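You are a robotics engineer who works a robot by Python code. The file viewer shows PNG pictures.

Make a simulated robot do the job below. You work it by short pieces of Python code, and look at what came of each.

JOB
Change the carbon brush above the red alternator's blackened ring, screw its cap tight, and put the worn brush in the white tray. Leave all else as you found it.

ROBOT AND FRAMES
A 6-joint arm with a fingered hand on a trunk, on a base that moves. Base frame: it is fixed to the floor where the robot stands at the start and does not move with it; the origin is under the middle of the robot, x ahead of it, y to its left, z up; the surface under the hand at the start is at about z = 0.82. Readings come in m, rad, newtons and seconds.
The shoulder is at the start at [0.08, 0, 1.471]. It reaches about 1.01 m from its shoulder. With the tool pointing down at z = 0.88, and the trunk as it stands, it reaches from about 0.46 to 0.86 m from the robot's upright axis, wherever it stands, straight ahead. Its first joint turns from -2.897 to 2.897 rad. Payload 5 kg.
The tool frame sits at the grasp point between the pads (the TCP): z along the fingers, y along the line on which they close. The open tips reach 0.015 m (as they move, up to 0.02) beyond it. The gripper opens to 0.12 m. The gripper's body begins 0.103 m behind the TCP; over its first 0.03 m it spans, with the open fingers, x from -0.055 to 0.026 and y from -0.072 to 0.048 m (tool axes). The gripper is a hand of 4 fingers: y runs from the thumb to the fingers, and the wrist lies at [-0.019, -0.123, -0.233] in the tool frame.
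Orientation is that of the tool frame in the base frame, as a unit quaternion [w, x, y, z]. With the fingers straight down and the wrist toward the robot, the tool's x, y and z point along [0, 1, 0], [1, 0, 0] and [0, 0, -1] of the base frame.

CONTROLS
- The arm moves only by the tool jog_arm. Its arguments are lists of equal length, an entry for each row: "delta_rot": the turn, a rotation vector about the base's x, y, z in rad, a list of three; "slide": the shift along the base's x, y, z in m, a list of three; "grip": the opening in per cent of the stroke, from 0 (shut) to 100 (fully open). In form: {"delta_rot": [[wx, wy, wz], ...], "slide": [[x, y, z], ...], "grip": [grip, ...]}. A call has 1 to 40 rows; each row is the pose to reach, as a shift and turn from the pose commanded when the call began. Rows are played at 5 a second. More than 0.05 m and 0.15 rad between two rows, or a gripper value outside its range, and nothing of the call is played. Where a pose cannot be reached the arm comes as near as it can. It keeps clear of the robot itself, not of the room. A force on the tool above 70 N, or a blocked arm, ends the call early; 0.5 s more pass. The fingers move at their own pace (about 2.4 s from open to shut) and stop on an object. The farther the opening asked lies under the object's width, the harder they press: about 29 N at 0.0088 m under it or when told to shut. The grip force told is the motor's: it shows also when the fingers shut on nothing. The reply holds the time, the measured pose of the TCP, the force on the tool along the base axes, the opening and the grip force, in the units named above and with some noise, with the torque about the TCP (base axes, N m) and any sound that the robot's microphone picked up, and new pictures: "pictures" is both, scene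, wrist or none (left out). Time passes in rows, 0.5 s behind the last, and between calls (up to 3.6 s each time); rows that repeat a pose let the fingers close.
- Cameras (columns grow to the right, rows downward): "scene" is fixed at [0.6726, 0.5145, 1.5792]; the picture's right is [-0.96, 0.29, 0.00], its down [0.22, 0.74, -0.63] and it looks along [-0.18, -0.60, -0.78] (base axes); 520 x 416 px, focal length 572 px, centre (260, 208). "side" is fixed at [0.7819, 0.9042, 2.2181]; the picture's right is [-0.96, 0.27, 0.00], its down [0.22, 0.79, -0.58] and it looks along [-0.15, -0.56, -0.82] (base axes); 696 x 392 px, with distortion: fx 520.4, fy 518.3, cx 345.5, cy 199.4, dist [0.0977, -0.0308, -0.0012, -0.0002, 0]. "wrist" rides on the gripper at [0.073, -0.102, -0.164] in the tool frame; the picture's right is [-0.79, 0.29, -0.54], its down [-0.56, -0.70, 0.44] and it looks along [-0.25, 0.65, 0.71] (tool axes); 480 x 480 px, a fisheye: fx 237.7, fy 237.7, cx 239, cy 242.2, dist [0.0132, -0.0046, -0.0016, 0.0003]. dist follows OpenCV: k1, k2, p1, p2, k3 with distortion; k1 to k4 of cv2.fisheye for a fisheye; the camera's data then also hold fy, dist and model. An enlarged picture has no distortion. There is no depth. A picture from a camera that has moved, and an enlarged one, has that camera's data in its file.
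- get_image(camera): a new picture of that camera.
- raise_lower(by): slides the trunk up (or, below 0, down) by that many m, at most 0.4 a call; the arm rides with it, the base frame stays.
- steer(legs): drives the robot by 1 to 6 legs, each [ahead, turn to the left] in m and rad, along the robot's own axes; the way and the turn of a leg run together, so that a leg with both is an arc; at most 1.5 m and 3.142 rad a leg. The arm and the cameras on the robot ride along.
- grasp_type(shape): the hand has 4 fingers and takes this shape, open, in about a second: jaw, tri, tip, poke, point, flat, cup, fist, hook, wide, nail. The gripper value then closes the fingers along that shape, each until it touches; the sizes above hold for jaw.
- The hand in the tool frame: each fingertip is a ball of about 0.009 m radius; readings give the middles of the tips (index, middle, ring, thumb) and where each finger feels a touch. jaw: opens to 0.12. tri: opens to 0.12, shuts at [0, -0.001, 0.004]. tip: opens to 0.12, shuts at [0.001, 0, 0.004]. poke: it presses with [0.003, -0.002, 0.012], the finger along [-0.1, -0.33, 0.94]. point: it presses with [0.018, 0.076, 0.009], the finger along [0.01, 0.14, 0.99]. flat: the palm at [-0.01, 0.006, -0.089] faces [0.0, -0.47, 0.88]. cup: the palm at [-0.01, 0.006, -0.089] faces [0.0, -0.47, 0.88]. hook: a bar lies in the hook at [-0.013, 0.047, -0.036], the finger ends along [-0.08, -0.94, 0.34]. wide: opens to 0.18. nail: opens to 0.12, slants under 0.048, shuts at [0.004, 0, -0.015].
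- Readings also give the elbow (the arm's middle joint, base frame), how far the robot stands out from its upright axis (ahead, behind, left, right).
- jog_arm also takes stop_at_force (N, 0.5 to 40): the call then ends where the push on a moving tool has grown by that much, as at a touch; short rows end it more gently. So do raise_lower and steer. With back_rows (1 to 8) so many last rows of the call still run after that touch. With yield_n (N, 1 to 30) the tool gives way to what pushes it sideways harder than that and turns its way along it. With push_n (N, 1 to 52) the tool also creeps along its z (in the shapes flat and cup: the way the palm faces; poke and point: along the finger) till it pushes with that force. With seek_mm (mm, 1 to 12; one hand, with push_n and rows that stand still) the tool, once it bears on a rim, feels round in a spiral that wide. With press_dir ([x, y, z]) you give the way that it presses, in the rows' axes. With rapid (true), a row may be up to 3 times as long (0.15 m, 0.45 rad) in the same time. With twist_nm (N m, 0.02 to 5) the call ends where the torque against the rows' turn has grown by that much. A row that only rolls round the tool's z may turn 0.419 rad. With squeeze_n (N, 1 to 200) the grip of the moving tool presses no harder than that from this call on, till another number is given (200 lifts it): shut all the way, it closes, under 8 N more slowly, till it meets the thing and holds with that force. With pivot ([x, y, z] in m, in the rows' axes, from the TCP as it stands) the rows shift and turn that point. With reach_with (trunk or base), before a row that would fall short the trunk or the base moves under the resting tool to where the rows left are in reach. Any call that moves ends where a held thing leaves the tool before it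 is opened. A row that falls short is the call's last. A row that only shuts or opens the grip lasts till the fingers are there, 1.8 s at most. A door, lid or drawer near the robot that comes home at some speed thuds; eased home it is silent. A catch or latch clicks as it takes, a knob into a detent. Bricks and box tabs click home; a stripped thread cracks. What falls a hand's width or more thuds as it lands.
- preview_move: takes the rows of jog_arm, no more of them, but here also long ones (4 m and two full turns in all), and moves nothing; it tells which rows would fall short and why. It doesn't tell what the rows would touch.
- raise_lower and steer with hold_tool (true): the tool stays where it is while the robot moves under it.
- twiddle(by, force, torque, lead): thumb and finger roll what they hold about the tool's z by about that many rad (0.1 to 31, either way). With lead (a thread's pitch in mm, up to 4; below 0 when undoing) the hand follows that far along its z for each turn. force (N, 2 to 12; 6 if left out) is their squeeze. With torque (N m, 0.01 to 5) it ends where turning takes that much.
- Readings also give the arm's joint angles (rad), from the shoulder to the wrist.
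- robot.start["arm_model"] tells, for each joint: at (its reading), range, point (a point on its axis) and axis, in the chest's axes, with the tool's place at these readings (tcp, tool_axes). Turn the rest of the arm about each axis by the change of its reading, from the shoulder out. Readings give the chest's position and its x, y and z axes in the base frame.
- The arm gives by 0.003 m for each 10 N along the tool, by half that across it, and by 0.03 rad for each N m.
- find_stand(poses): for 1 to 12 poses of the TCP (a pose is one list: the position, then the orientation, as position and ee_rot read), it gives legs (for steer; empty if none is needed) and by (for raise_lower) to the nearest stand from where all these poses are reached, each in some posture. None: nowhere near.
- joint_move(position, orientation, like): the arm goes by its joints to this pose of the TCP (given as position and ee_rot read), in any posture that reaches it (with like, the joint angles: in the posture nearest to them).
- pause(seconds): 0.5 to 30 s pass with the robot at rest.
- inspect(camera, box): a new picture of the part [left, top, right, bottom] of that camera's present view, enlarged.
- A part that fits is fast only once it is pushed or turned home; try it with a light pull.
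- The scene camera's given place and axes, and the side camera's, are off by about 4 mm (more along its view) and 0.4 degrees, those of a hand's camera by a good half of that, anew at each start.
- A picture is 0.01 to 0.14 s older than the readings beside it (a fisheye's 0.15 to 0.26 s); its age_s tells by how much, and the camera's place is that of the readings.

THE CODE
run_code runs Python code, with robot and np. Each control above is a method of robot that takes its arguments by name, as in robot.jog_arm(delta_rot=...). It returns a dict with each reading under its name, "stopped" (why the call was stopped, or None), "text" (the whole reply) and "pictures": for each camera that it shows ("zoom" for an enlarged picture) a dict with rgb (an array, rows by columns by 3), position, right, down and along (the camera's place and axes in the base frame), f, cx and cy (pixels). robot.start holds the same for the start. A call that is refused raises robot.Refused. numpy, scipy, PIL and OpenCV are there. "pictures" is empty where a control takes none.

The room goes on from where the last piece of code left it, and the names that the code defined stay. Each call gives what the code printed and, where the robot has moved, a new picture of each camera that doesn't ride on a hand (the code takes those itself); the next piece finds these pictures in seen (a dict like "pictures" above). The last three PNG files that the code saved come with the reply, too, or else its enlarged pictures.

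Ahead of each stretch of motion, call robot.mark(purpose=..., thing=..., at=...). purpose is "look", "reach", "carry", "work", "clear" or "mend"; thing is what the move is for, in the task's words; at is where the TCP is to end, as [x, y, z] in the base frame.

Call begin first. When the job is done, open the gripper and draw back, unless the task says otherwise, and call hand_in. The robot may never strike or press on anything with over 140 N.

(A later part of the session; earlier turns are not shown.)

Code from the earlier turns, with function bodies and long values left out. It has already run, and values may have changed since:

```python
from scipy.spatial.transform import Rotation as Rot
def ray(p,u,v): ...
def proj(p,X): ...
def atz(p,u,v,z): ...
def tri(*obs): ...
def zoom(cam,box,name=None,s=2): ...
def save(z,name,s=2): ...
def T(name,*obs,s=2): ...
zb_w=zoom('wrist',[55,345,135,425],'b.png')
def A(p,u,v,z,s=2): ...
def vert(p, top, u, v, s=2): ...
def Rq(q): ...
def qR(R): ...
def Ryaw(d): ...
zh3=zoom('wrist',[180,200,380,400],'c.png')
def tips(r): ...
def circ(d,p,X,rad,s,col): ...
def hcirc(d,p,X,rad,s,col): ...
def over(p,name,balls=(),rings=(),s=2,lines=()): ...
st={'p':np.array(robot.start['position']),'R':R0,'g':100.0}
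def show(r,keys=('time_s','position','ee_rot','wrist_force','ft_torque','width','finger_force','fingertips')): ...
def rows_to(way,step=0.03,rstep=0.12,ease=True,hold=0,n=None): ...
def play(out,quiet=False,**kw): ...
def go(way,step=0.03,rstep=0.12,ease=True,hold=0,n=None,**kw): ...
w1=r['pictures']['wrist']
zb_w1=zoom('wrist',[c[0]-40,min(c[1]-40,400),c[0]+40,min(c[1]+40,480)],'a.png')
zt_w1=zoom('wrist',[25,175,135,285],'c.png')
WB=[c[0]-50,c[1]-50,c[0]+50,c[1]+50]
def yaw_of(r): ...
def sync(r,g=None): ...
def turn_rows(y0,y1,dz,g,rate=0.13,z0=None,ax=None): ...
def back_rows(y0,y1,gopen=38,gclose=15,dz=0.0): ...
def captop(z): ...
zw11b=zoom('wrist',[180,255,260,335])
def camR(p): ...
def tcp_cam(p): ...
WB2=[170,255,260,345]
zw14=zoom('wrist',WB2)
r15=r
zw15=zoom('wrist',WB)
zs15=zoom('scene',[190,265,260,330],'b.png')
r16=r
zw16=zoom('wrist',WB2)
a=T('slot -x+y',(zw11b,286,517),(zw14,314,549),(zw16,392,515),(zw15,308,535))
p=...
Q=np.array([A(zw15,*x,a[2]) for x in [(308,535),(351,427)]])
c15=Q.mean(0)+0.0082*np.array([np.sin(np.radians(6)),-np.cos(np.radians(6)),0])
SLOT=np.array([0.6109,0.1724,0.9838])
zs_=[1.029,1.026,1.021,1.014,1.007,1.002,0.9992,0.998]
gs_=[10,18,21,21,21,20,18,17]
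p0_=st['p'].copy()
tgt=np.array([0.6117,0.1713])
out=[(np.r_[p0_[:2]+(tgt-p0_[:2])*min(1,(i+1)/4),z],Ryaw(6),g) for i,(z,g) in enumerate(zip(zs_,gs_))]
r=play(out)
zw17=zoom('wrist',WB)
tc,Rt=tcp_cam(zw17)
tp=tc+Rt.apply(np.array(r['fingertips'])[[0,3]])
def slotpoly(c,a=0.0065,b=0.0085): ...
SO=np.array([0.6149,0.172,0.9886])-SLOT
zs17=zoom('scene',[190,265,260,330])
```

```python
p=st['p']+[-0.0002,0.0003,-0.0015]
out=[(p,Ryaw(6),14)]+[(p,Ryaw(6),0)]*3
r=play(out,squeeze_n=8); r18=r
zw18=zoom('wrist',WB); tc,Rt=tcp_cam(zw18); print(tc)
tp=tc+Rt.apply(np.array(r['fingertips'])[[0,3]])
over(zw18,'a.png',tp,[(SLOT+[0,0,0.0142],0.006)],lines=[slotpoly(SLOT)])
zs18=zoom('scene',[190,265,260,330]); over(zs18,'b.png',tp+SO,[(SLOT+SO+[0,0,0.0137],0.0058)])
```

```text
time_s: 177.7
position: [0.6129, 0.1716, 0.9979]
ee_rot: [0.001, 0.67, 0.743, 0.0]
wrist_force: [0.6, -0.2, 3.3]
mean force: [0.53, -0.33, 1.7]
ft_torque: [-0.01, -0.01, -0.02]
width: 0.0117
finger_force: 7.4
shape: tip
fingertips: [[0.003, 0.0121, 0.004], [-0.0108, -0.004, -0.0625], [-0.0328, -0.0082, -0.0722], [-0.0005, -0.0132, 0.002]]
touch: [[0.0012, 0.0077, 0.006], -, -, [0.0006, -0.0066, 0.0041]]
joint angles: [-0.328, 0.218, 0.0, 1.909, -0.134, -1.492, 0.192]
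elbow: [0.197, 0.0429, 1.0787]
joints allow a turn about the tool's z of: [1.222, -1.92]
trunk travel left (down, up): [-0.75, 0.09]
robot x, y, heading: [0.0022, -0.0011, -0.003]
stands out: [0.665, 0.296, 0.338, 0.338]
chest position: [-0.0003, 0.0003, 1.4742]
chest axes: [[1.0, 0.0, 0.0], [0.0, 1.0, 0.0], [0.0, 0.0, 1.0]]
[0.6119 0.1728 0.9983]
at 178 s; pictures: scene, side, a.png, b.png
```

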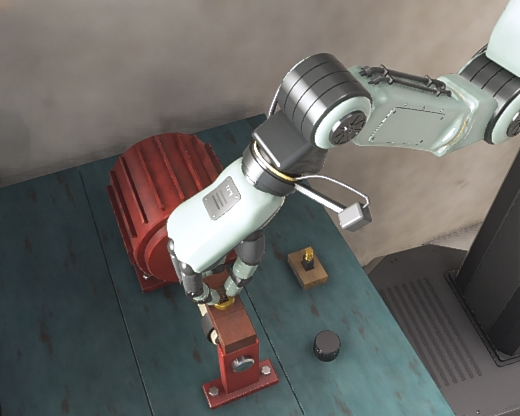

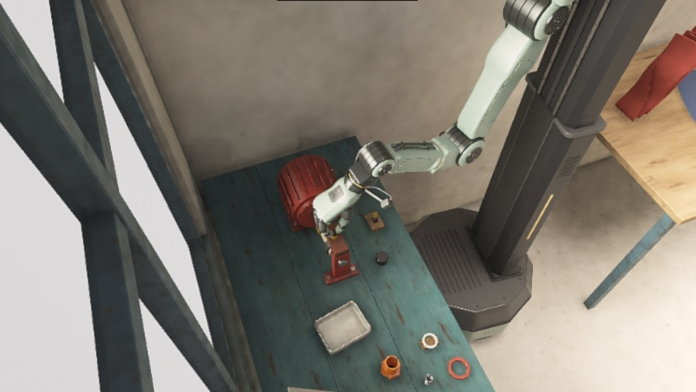

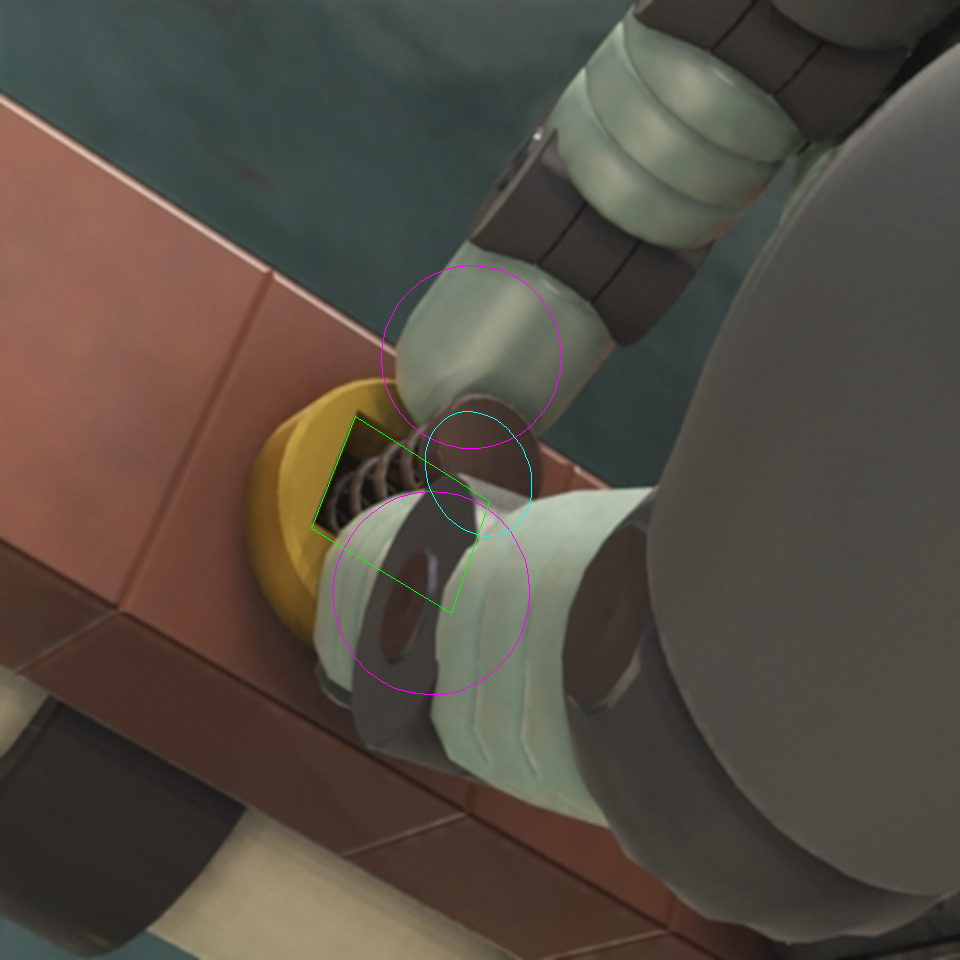

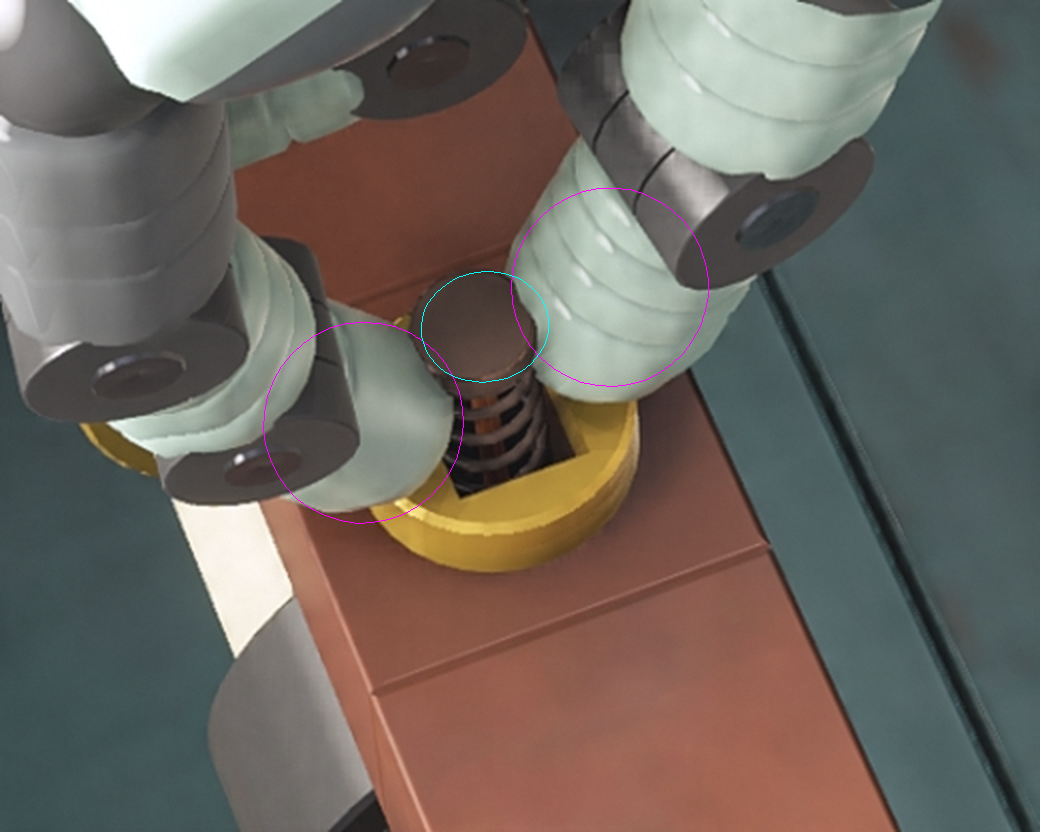

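```python
robot.mark(purpose='carry',thing='worn brush',at=[0.645,0.378,0.872])
p=st['p'].copy()
dz=[0.001,0.003,0.006,0.010,0.015,0.021,0.028,0.035,0.042,0.048,0.053,0.056]
out=[(p+[-0.0007*min(1,(i+1)/2),0,d],Ryaw(6),0) for i,d in enumerate(dz)]
r=play(out); r19=r
zw19=zoom('wrist',WB2); print(tcp_cam(zw19)[0]); save(zw19,'a.png')
zs19=zoom('scene',[175,235,275,325],'b.png')
```

```text
time_s: 180.4
position: [0.6106, 0.17, 1.0527]
ee_rot: [0.0, 0.67, 0.743, 0.001]
wrist_force: [0.1, 0.5, -0.4]
ft_torque: [-0.02, -0.01, 0.01]
width: 0.0095
finger_force: 8.2
shape: tip
fingertips: [[0.0013, 0.0121, 0.0056], [-0.0113, -0.0033, -0.0683], [-0.033, -0.0052, -0.0779], [-0.0005, -0.0132, 0.002]]
touch: [[0.001, 0.0061, 0.0039], -, -, [0.0013, -0.005, 0.0028]]
joint angles: [-0.325, 0.284, 0.0, 1.998, -0.133, -1.646, 0.169]
elbow: [0.225, 0.0472, 1.0892]
joints allow a turn about the tool's z of: [1.047, -1.571]
trunk travel left (down, up): [-0.75, 0.09]
robot x, y, heading: [0.0022, -0.0011, -0.003]
stands out: [0.665, 0.296, 0.338, 0.338]
chest position: [-0.0001, 0.0004, 1.4742]
chest axes: [[1.0, 0.0, -0.0001], [0.0, 1.0, 0.0], [0.0001, 0.0, 1.0]]
[0.6113 0.1717 1.0542]
at 180 s; pictures: scene, side, a.png, b.png
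```

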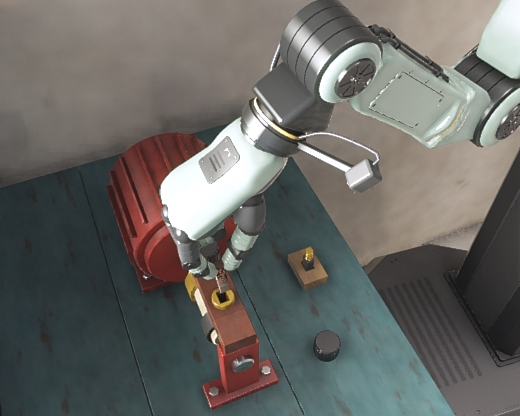

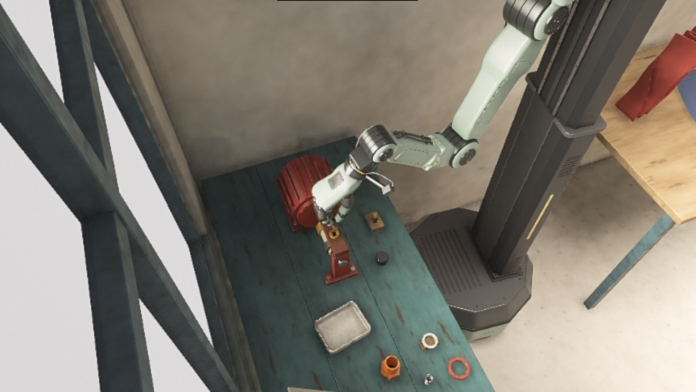

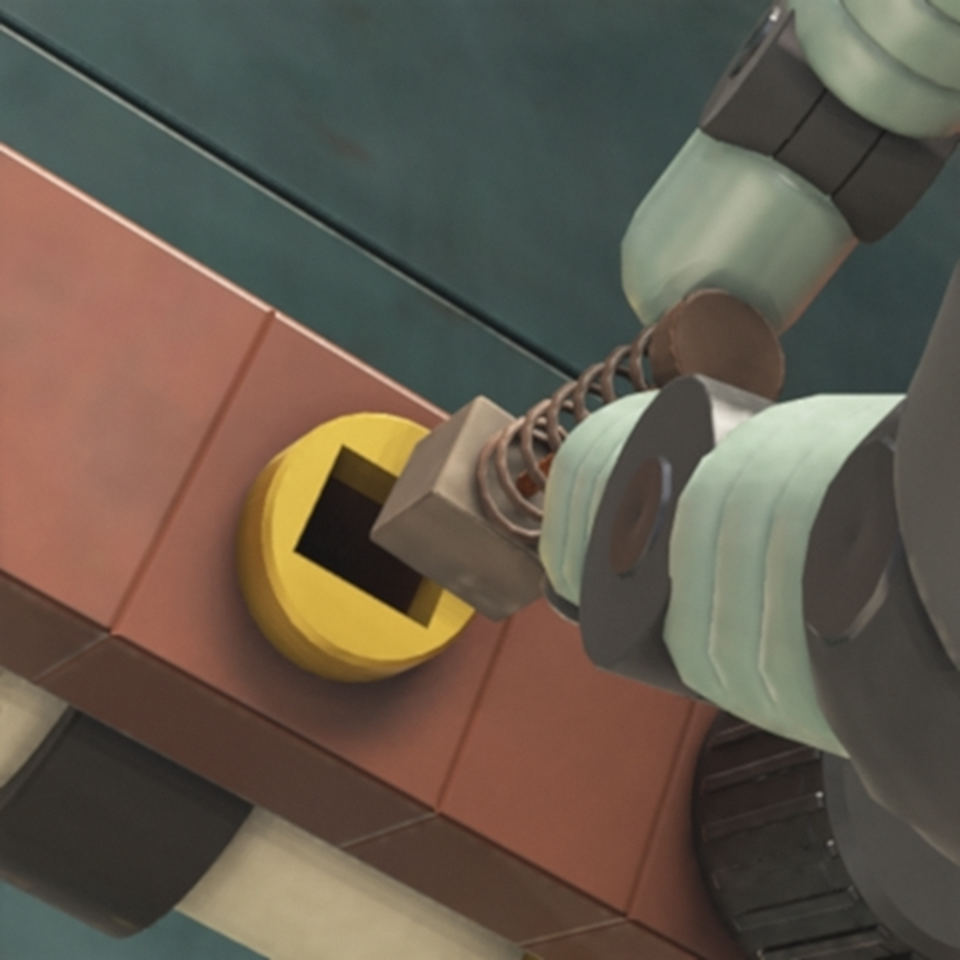

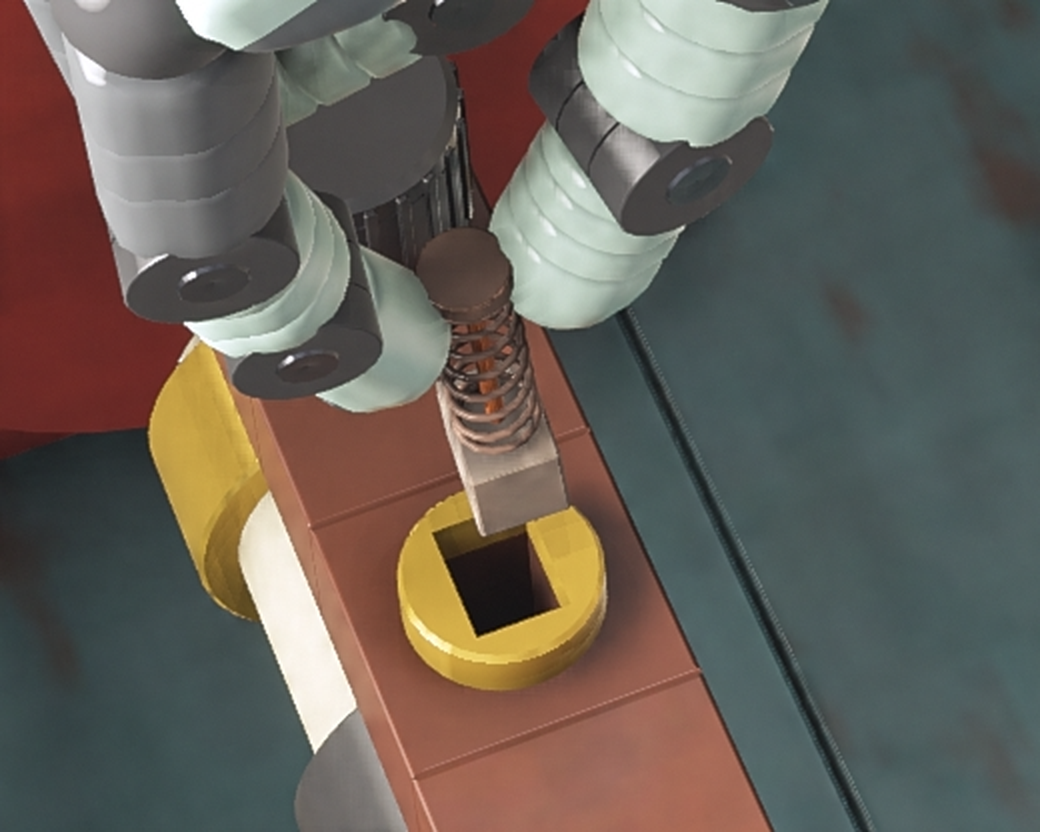

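```python
print(np.mean([A(zt_w1,*q,0.842) for q in [(552,236),(880,392),(645,722),(205,560)]],0))
r=go([([0.617,0.235,1.058],None,None),([0.632,0.32,1.035],None,None),([0.644,0.37,0.965],None,None),([0.646,0.378,0.884],None,None)],step=0.028,quiet=True)
print(r['position'],r['stopped'],r['width'])
if not r['stopped']:
    r=go([([0.646,0.378,0.868],None,None)],step=0.002,ease=False,stop_at_force=1.8); r20=r
zw20=zoom('wrist',[150,235,280,365],'a.png')
zd20=zoom('side',[300,285,410,375],'b.png')
```

```text
[0.649  0.3877 0.842 ]
[0.6468, 0.377, 0.8849] None 0.0096
time_s: 186.5
position: [0.6456, 0.3783, 0.8738]
ee_rot: [0.0, 0.67, 0.743, 0.0]
wrist_force: [0.1, -0.6, 0.2]
ft_torque: [0.03, 0.0, -0.03]
width: 0.0088
finger_force: 8.0
shape: tip
fingertips: [[0.0029, 0.0115, 0.0039], [-0.0113, -0.0033, -0.0683], [-0.0328, -0.0052, -0.0788], [0.0017, -0.0127, 0.003]]
touch: [[0.0018, 0.0062, 0.0043], -, -, [0.0028, -0.0065, 0.0031]]
joint angles: [-0.66, 0.483, 0.0, 1.129, -0.37, -1.072, 0.646]
elbow: [0.2577, 0.1374, 1.1286]
joints allow a turn about the tool's z of: [0.873, -1.571]
trunk travel left (down, up): [-0.75, 0.09]
robot x, y, heading: [0.0022, -0.0011, -0.003]
stands out: [0.7, 0.296, 0.456, 0.338]
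chest position: [-0.0002, 0.0007, 1.4742]
chest axes: [[1.0, 0.0, -0.0001], [0.0, 1.0, -0.0002], [0.0001, 0.0002, 1.0]]
stopped in row 9: the force on the tool changed by as much as was asked; the commanded pose now lies on the row's line, as far along as the tool got
at 186 s; pictures: scene, side, a.png, b.png
```

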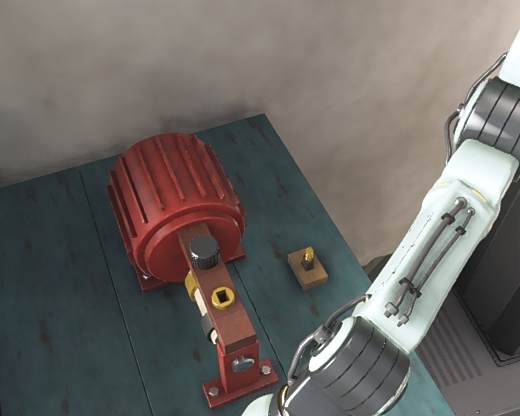

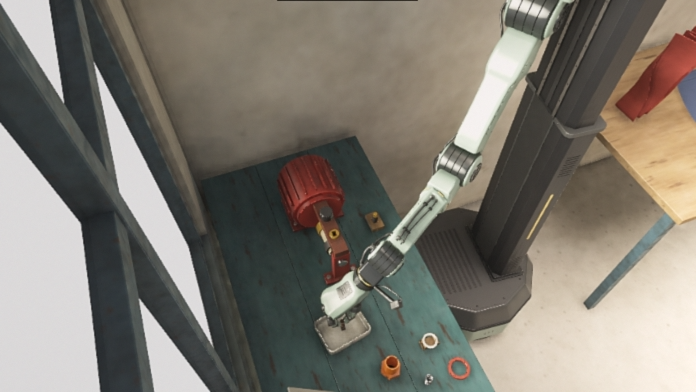

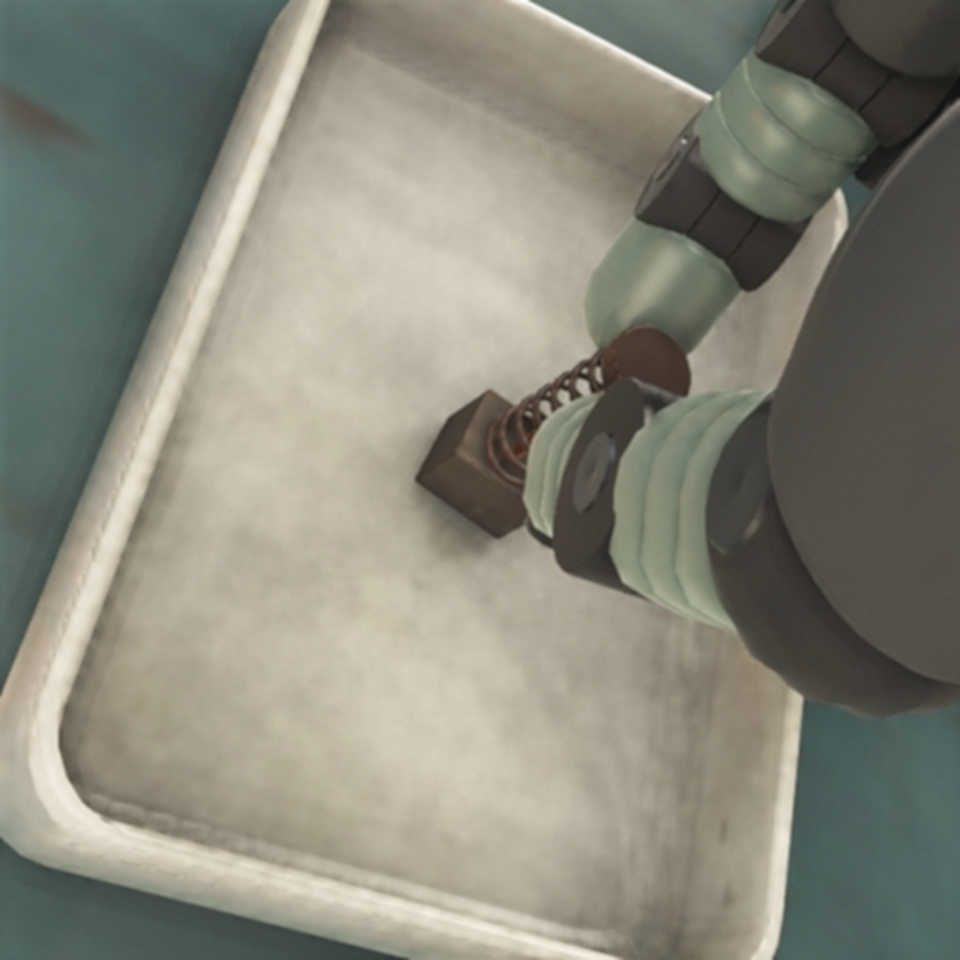

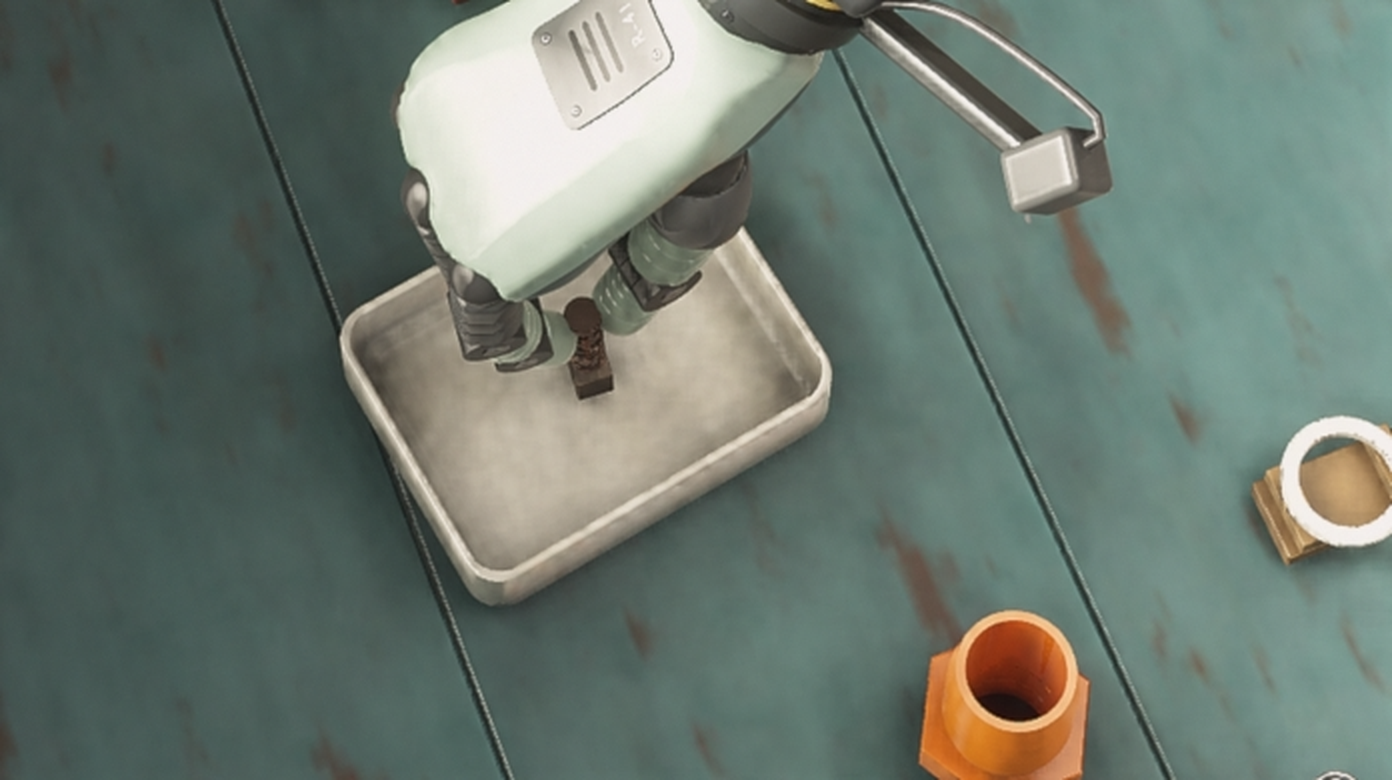

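```python
print('alternator flank',A(zh3,250,765,0.925),A(zh3,0,718,0.925),A(w1,640,860,0.925),A(w1,560,852,0.925))
ey=np.array([-np.sin(np.radians(6)),np.cos(np.radians(6)),0]); ex=np.array([ey[1],-ey[0],0])
RT=Rot.from_rotvec(-np.radians(5)*ey)*Ryaw(6); print(RT.apply([0,0,1]),RT.apply([0,1,0]))
PIN=np.array([0.0011,-0.0003,0.004])
NB=np.array([0.457,0.0714,0.875])
pre=NB+[0,0,0.026]-RT.apply(PIN); print(pre)
st['p']=np.array([0.646,0.378,0.8738]); st['R']=Ryaw(6)
p=st['p'].copy()
out=[(p,Ryaw(6),16),(p+[0,0,0.001],Ryaw(6),23),(p+[0,0,0.008],Ryaw(6),26),(p+[0,0,0.022],Ryaw(6),26)]
st0=dict(st); st['p'],st['R'],st['g']=out[-1]
out2=rows_to([([0.635,0.376,0.925],None,26),([0.57,0.362,0.945],None,26),([0.495,0.295,0.95],None,26),([0.465,0.18,0.945],RT,25),([pre[0],0.095,0.925],RT,24),(pre,RT,24)],step=0.032,ease=False)
st.update(st0)
p_,R_,g_=out2[-1]; pm=out2[-2][0]
out2=out2[:-1]+[(pm+(p_-pm)*0.6,R_,g_),(pm+(p_-pm)*0.9,R_,g_),(p_,R_,g_)]
rows=out+out2
r=robot.preview_move(delta_rot=[[float(a) for a in (R*st['R'].inv()).as_rotvec()] for p,R,g in rows],slide=[[float(a) for a in p-st['p']] for p,R,g in rows],grip=[float(g) for p,R,g in rows]); print(r['text'])
```

```text
alternator flank [ 0.5518 -0.1166  0.925 ] [ 0.5321 -0.017   0.925 ] [ 0.5541 -0.12    0.925 ] [ 0.5384 -0.0259  0.925 ]
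[ 0.0867  0.0091 -0.9962] [0.9907 0.1041 0.0872]
[0.4571 0.0703 0.905 ]
would fall short: row 17, 18, 19, 20 (row 17: the arm would meet the robot's body; short by 0.034 m and 0.0 rad; the last pose is in reach with the trunk moved by -0.1 m; with reach_with the robot looks for a place from which the rows are in reach)
fingertips at the last pose, as now bent (base frame): [[0.469, 0.074, 0.901], [0.449, 0.058, 0.972], [0.449, 0.036, 0.981], [0.444, 0.07, 0.9]]
at 186 s; pictures: scene, side
```

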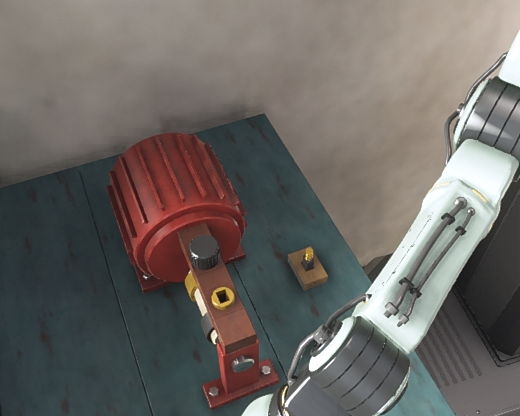

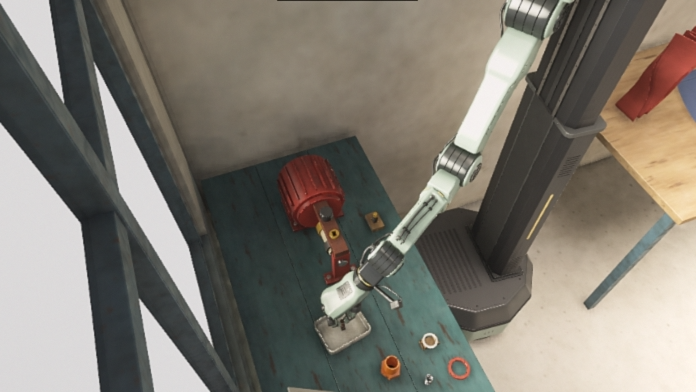

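```python
def Rtilt(yaw,t): return Ryaw(yaw)*Rot.from_euler('x',-t,degrees=True)
print(Rtilt(6,5).apply([0,1,0]))
def prev(poses):
    r=robot.preview_move(delta_rot=[[float(a) for a in (R*st['R'].inv()).as_rotvec()] for p,R in poses],slide=[[float(a) for a in np.array(p)-st['p']] for p,R in poses],grip=[20.]*len(poses))
    return r['text'].split('\n')[0][:170]
for yaw in (-40,-30,-20,-10,6,20,30,45):
    for t in (0,5):
        R=Rtilt(yaw,t)
        print(yaw,t,prev([([0.495,0.295,0.95],R),([0.457,0.0705,0.905],R),([0.457,0.0705,0.872],R),([0.457,0.0705,0.90],R)]))
```

```text
[0.9907 0.1041 0.0872]
-40 0 every row is in reach
-40 5 every row is in reach
-30 0 every row is in reach
-30 5 every row is in reach
-20 0 every row is in reach
-20 5 would fall short: row 2, 3, 4 (row 2: the arm would meet the robot's body; short by 0.01 m and 0.0 rad; the last pose is in reach with the trunk moved by -0.05 m; with re
-10 0 would fall short: row 3 (row 3: the arm would meet the robot's body; short by 0.019 m and 0.0 rad; another posture of the arm reaches the last pose; with reach_with the r
-10 5 would fall short: row 2, 3, 4 (row 2: the arm would meet the robot's body; short by 0.034 m and 0.0 rad; the last pose is in reach with the trunk moved by -0.1 m; with re
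6 0 would fall short: row 3 (row 3: the arm would meet the robot's body; short by 0.02 m and 0.0 rad; another posture of the arm reaches the last pose; with reach_with the ro
6 5 would fall short: row 2, 3, 4 (row 2: the arm would meet the robot's body; short by 0.054 m and 0.0 rad; the last pose is in reach with the trunk moved by -0.1 m; with re
20 0 every row is in reach
20 5 would fall short: row 2, 3, 4 (row 2: the arm would meet the robot's body; short by 0.038 m and 0.0 rad; the last pose is in reach with the trunk moved by -0.05 m; with r
30 0 every row is in reach
30 5 every row is in reach
45 0 every row is in reach
45 5 every row is in reach
at 186 s; pictures: scene, side
```

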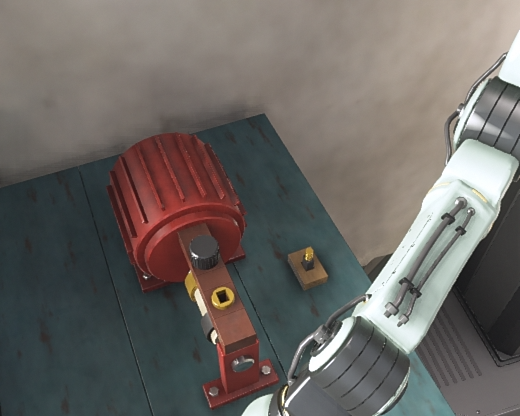

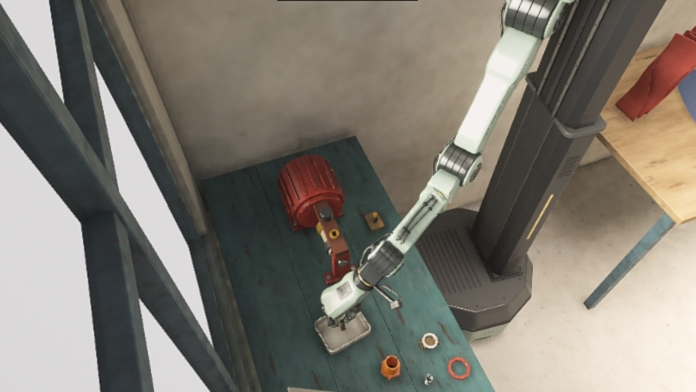

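```python
RT=Rtilt(30,5)
pre=NB+[0,0,0.026]-RT.apply(PIN); print(pre)
p=st['p'].copy()
out=[(p,Ryaw(6),16),(p+[0,0,0.001],Ryaw(6),23),(p+[0,0,0.008],Ryaw(6),26),(p+[0,0,0.022],Ryaw(6),26)]
st0=dict(st); st['p'],st['R'],st['g']=out[-1]
out2=rows_to([([0.635,0.376,0.925],Ryaw(8),26),([0.57,0.362,0.945],Ryaw(15),26),([0.49,0.30,0.95],Rtilt(25,2),26),([0.463,0.18,0.945],RT,25),([pre[0],0.095,0.925],RT,24),(pre,RT,24)],step=0.032,ease=False)
st.update(st0)
p_,R_,g_=out2[-1]; pm=out2[-2][0]
out2=out2[:-1]+[(pm+(p_-pm)*0.6,R_,g_),(pm+(p_-pm)*0.9,R_,g_),(p_,R_,g_)]
rows=out+out2
t=prev([(p,R) for p,R,g in rows]); print(t)
if t.startswith('every'):
    robot.mark(purpose='clear',thing='worn brush',at=[0.646,0.378,0.896])
    robot.mark(purpose='reach',thing='new brush',at=[0.457,0.0705,0.872])
    r=play(rows); r21=r
    zw21=zoom('wrist',WB2); tc,Rt=tcp_cam(zw21); print(tc)
    tp=tc+Rt.apply(np.array(r['fingertips'])[[0,3]])
    over(zw21,'a.png',tp,[(NB,0.006)],lines=[slotpoly(NB-[0,0,0.018],0.006,0.008),slotpoly(NB-[0,0,0.0375],0.02,0.03)])
    zs21=zoom('scene',[272,222,342,292]); over(zs21,'b.png',tp+SO,[(NB+SO,0.006)])
    zd21=zoom('side',[300,285,410,375],'c.png')
```

```text
[0.4575 0.0704 0.905 ]
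every row is in reach
time_s: 191.7
position: [0.458, 0.0701, 0.9037]
ee_rot: [0.021, 0.5, 0.865, 0.037]
wrist_force: [1.1, 0.2, 1.5]
ft_torque: [0.0, 0.03, 0.01]
width: 0.0272
finger_force: 0.0
shape: tip
fingertips: [[0.001, 0.0241, 0.0046], [-0.0129, -0.0042, -0.0562], [-0.0334, -0.0082, -0.0641], [-0.0002, -0.0255, 0.0038]]
joint angles: [0.07, -0.276, 0.0, 2.117, 0.408, -1.23, -0.609]
elbow: [0.0065, 0.0072, 1.071]
joints allow a turn about the tool's z of: [0.0, -1.222]
trunk travel left (down, up): [-0.75, 0.09]
robot x, y, heading: [0.0022, -0.0011, -0.003]
stands out: [0.514, 0.296, 0.338, 0.338]
chest position: [-0.0003, 0.0004, 1.4742]
chest axes: [[1.0, 0.0, 0.0], [0.0, 1.0, 0.0], [0.0, 0.0, 1.0]]
[0.457  0.0698 0.9044]
at 192 s; pictures: scene, side, a.png, b.png, c.png
```

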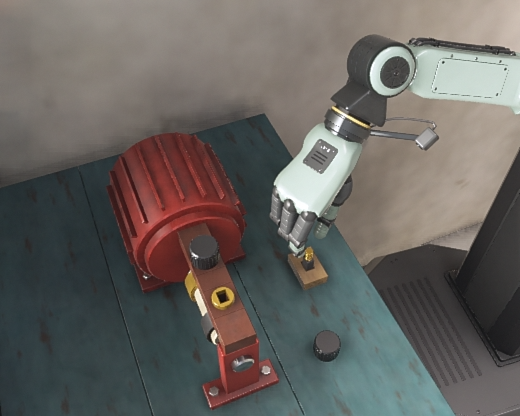

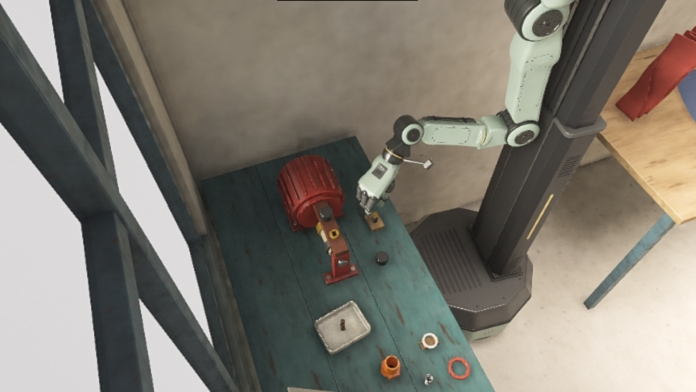

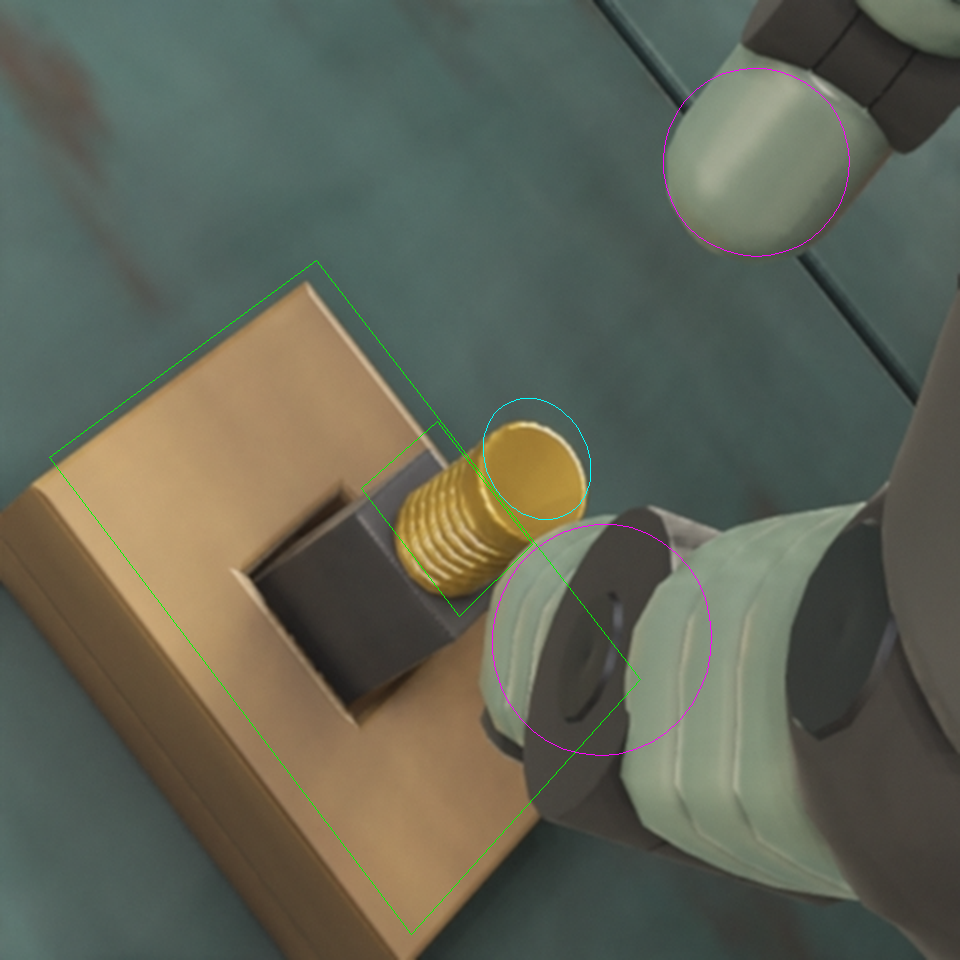

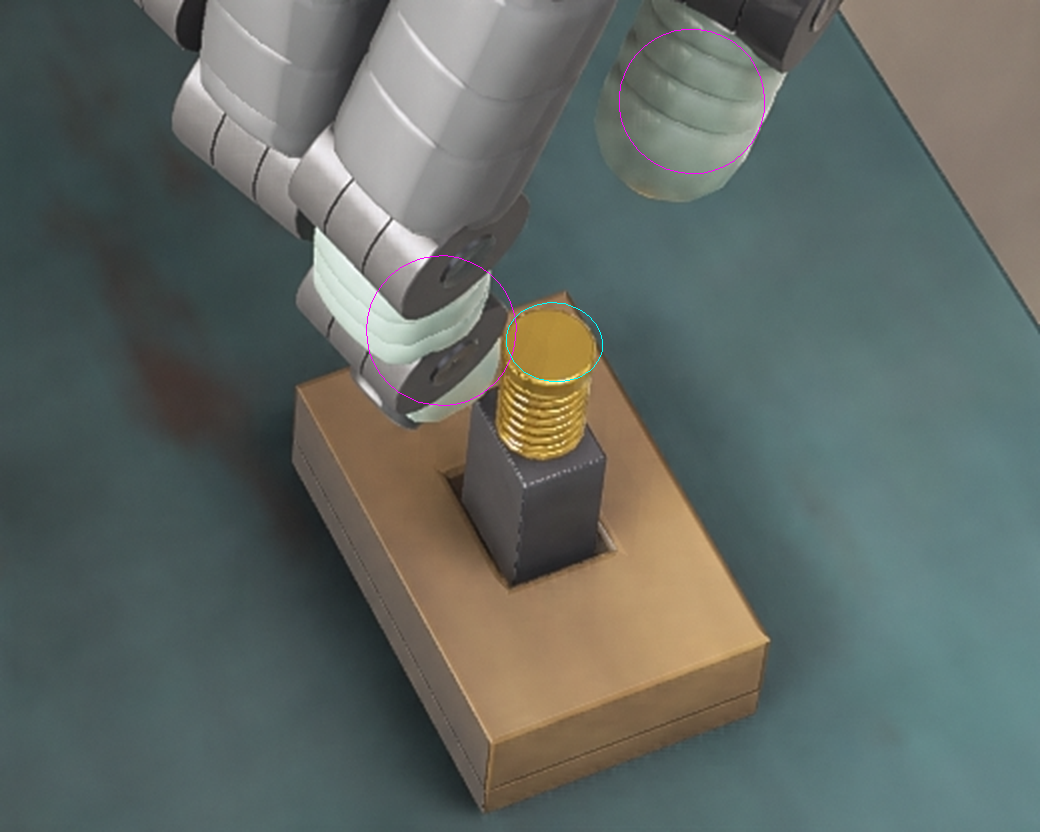

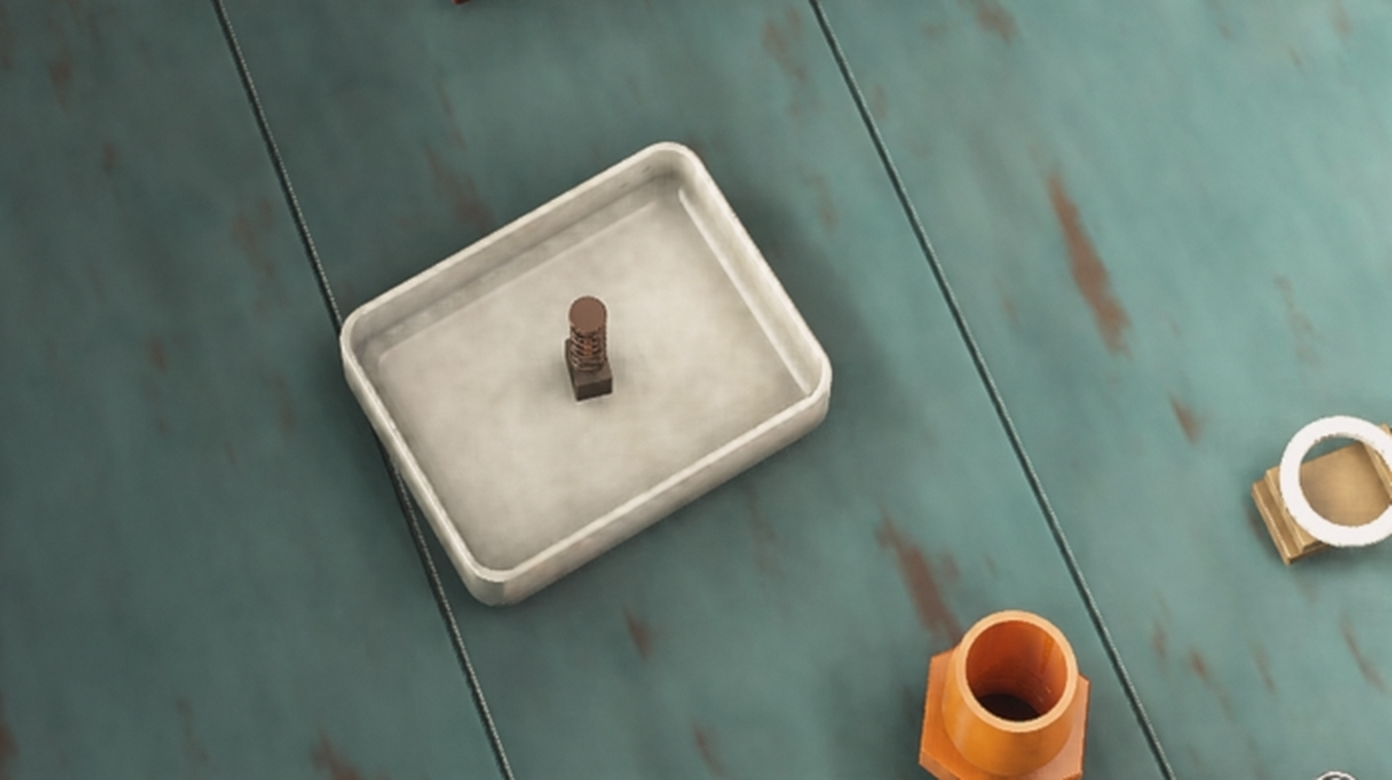

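```python
def shifted(p,off):
    q=dict(p); q['position']=p['position']-off; return q
zs21c=shifted(zs21,SO)
for du,dv in [(12,-18),(8,-12),(14,-22)]:
    X=T('new spring',(zw21,535,481),(zs21c,548+du,345+dv))
tc,Rt=tcp_cam(zw21); print(tc, r21['position'])
# scale check from the block's edge seen by the wrist camera
for z in (0.835,0.8375,0.84,0.8425):
    a,b=A(zw21,308,283,z),A(zw21,38,486,z); print(z,np.linalg.norm(a-b),a,b)
X=T('wrist views',(zw21,535,481),(zb_w,600,391),(zb_w1,564,444))
```

```text
new spring [0.4555 0.0696 0.8749] [0.0002, 0.0002]
new spring [0.456  0.0697 0.8741] [0.0001, 0.0001]
new spring [0.4551 0.0696 0.8755] [0.0003, 0.0003]
[0.457  0.0698 0.9044] [0.458, 0.0701, 0.9037]
0.835 0.040397594521057865 [0.4728 0.1019 0.835 ] [0.4327 0.0975 0.835 ]
0.8375 0.039946929700430255 [0.4711 0.1016 0.8375] [0.4314 0.0972 0.8375]
0.84 0.03949626487980259 [0.4694 0.1013 0.84  ] [0.4302 0.097  0.84  ]
0.8425 0.03904560005917497 [0.4677 0.101  0.8425] [0.4289 0.0968 0.8425]
wrist views [0.454  0.0706 0.8765] [0.0007, 0.001, 0.0007]
at 192 s; pictures: none, as the robot has not moved
```

```python
NB=np.array([0.4555,0.0696,0.8748])
d=(NB-[0,0,0.0072])-(tc+Rt.apply(PIN)); print(d)
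p0_=st['p'].copy(); fr=[0.08,0.22,0.42,0.62,0.8,0.93,1.0]
out=[(p0_+np.r_[d[:2]*min(1,f*2.5),d[2]*f],RT,24-6*f) for f in fr]
print(prev([(p,R) for p,R,g in out]))
r=play(out); r22=r
zw22=zoom('wrist',WB); tc,Rt=tcp_cam(zw22); print(tc)
tp=tc+Rt.apply(np.array(r['fingertips'])[[0,3]])
over(zw22,'a.png',tp,[(NB,0.006)],lines=[slotpoly(NB-[0,0,0.018],0.006,0.008),slotpoly(NB-[0,0,0.0375],0.02,0.03)])
SO2=np.array([0.0060,0.0018,0.0048])
zs22=zoom('scene',[272,222,342,292]); over(zs22,'b.png',tp+SO2,[(NB+SO2,0.006)])
```

```text
[-0.0009 -0.0012 -0.0328]
every row is in reach
time_s: 193.4
position: [0.4577, 0.0701, 0.8726]
ee_rot: [0.021, 0.5, 0.865, 0.037]
wrist_force: [-0.3, 0.0, -0.4]
ft_torque: [-0.01, -0.01, -0.02]
width: 0.0206
finger_force: 0.0
shape: tip
fingertips: [[0.0026, 0.0204, 0.0052], [-0.0129, -0.0042, -0.0562], [-0.0334, -0.0082, -0.0641], [-0.0001, -0.0208, 0.0043]]
joint angles: [0.073, -0.286, 0.0, 2.03, 0.426, -1.143, -0.654]
elbow: [0.003, 0.0093, 1.0692]
joints allow a turn about the tool's z of: [0.0, -1.396]
trunk travel left (down, up): [-0.75, 0.09]
robot x, y, heading: [0.0022, -0.0011, -0.003]
stands out: [0.513, 0.296, 0.338, 0.338]
chest position: [-0.0003, 0.0004, 1.4742]
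chest axes: [[1.0, 0.0, 0.0], [0.0, 1.0, 0.0], [0.0, 0.0, 1.0]]
[0.457  0.0685 0.8714]
at 193 s; pictures: scene, side, a.png, b.png
```

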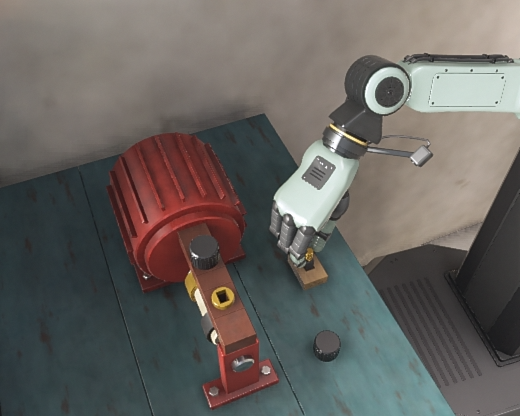

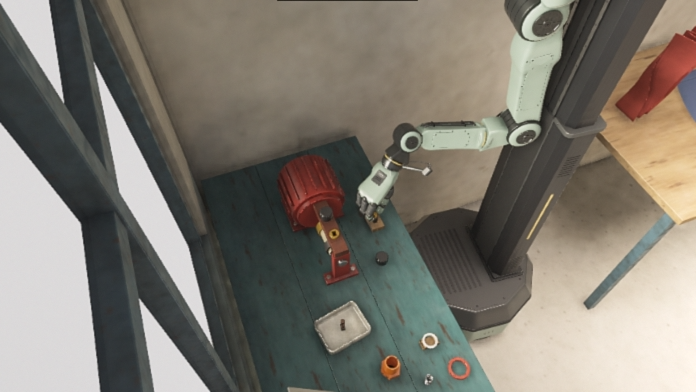

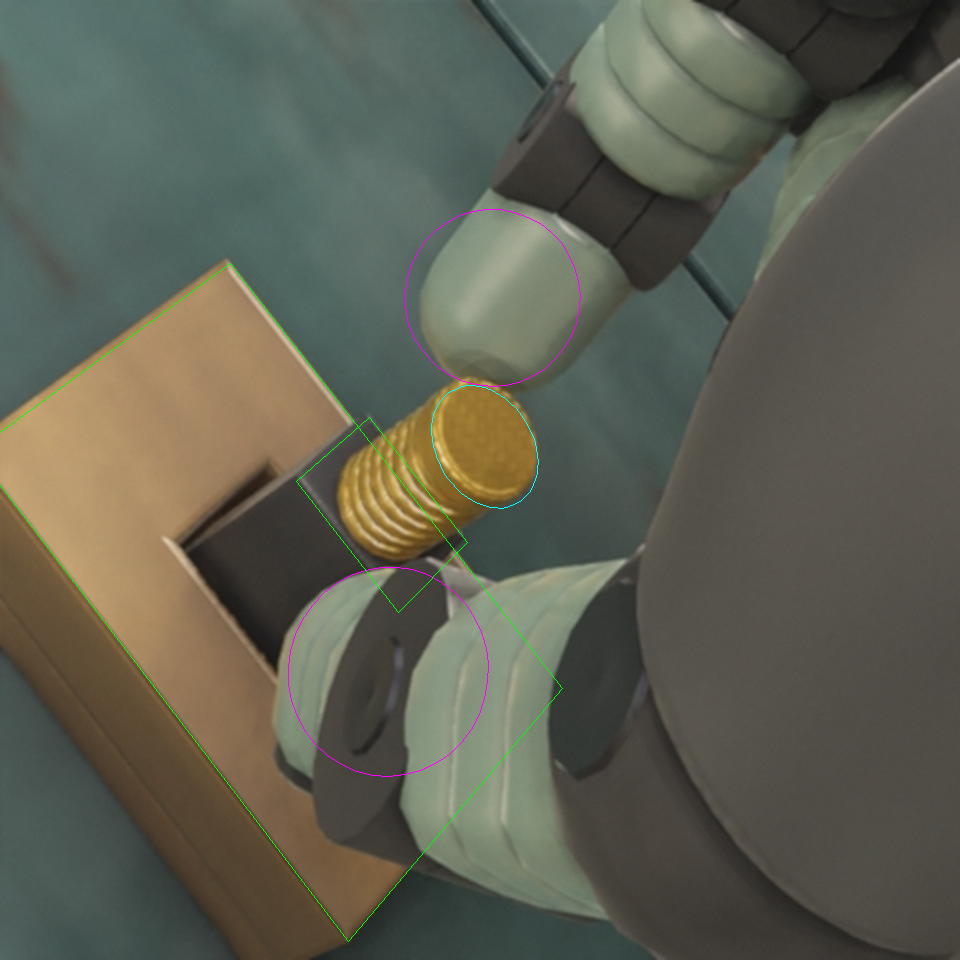

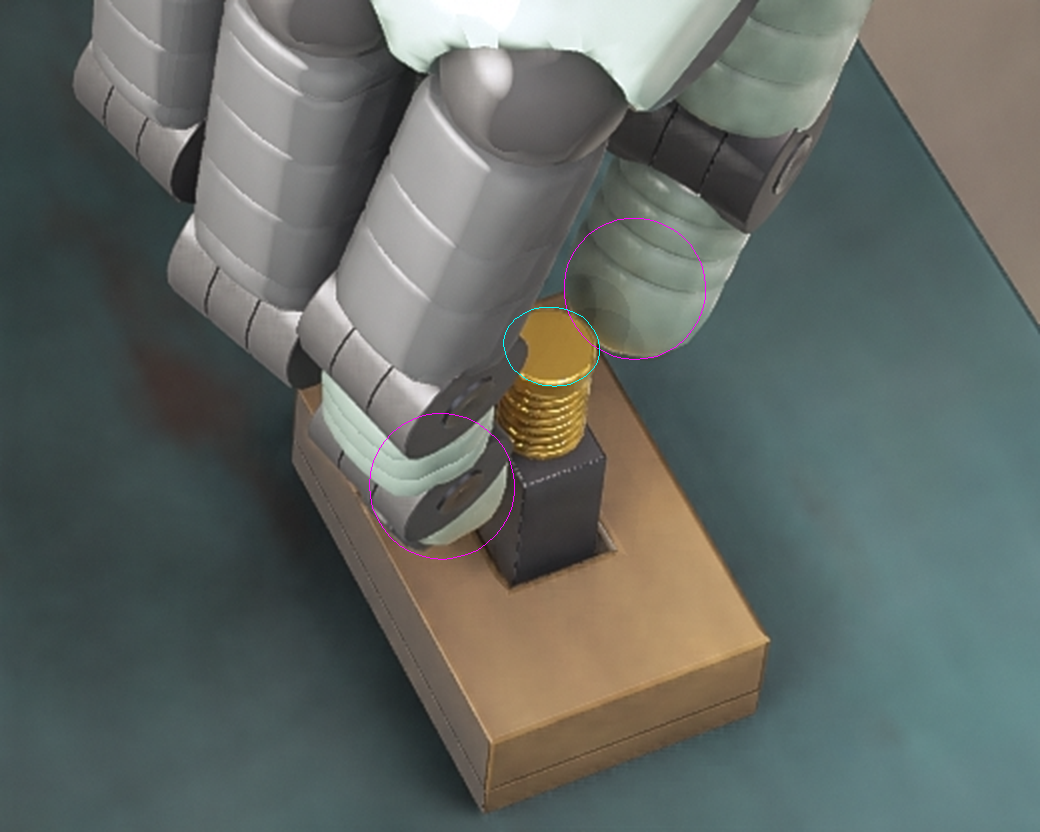

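```python
p=st['p']+[-0.0002,0.0002,0]
r=play([(p,RT,10)]+[(p,RT,0)]*3,squeeze_n=8); r23=r
zw23=zoom('wrist',WB); tc,Rt=tcp_cam(zw23); print(tc)
tp=tc+Rt.apply(np.array(r['fingertips'])[[0,3]])
over(zw23,'a.png',[],[(NB,0.006)],lines=[slotpoly(NB-[0,0,0.018],0.006,0.008),slotpoly(NB-[0,0,0.0375],0.02,0.03)])
zs23=zoom('scene',[272,222,342,292]); over(zs23,'b.png',[],[(NB+SO2,0.006)])
```

```text
time_s: 195.5
position: [0.4578, 0.0701, 0.8727]
ee_rot: [0.022, 0.5, 0.865, 0.037]
wrist_force: [-0.3, 0.5, 0.1]
mean force: [-0.08, -0.04, 0.16]
ft_torque: [0.02, -0.02, 0.01]
width: 0.0082
finger_force: 7.7
shape: tip
fingertips: [[0.0024, 0.0112, 0.0056], [-0.0111, -0.0032, -0.0676], [-0.0335, -0.0071, -0.0757], [0.0002, -0.0148, 0.003]]
touch: [[0.0027, 0.0053, 0.0042], -, -, [0.0028, -0.0065, 0.0037]]
joint angles: [0.073, -0.286, 0.0, 2.032, 0.426, -1.141, -0.654]
elbow: [0.003, 0.0093, 1.0692]
joints allow a turn about the tool's z of: [0.0, -1.396]
trunk travel left (down, up): [-0.75, 0.09]
robot x, y, heading: [0.0022, -0.0011, -0.003]
stands out: [0.513, 0.296, 0.338, 0.338]
chest position: [-0.0002, 0.0004, 1.4742]
chest axes: [[1.0, 0.0, -0.0001], [0.0, 1.0, 0.0], [0.0001, 0.0, 1.0]]
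[0.4571 0.0685 0.8714]
at 196 s; pictures: scene, side, a.png, b.png
```

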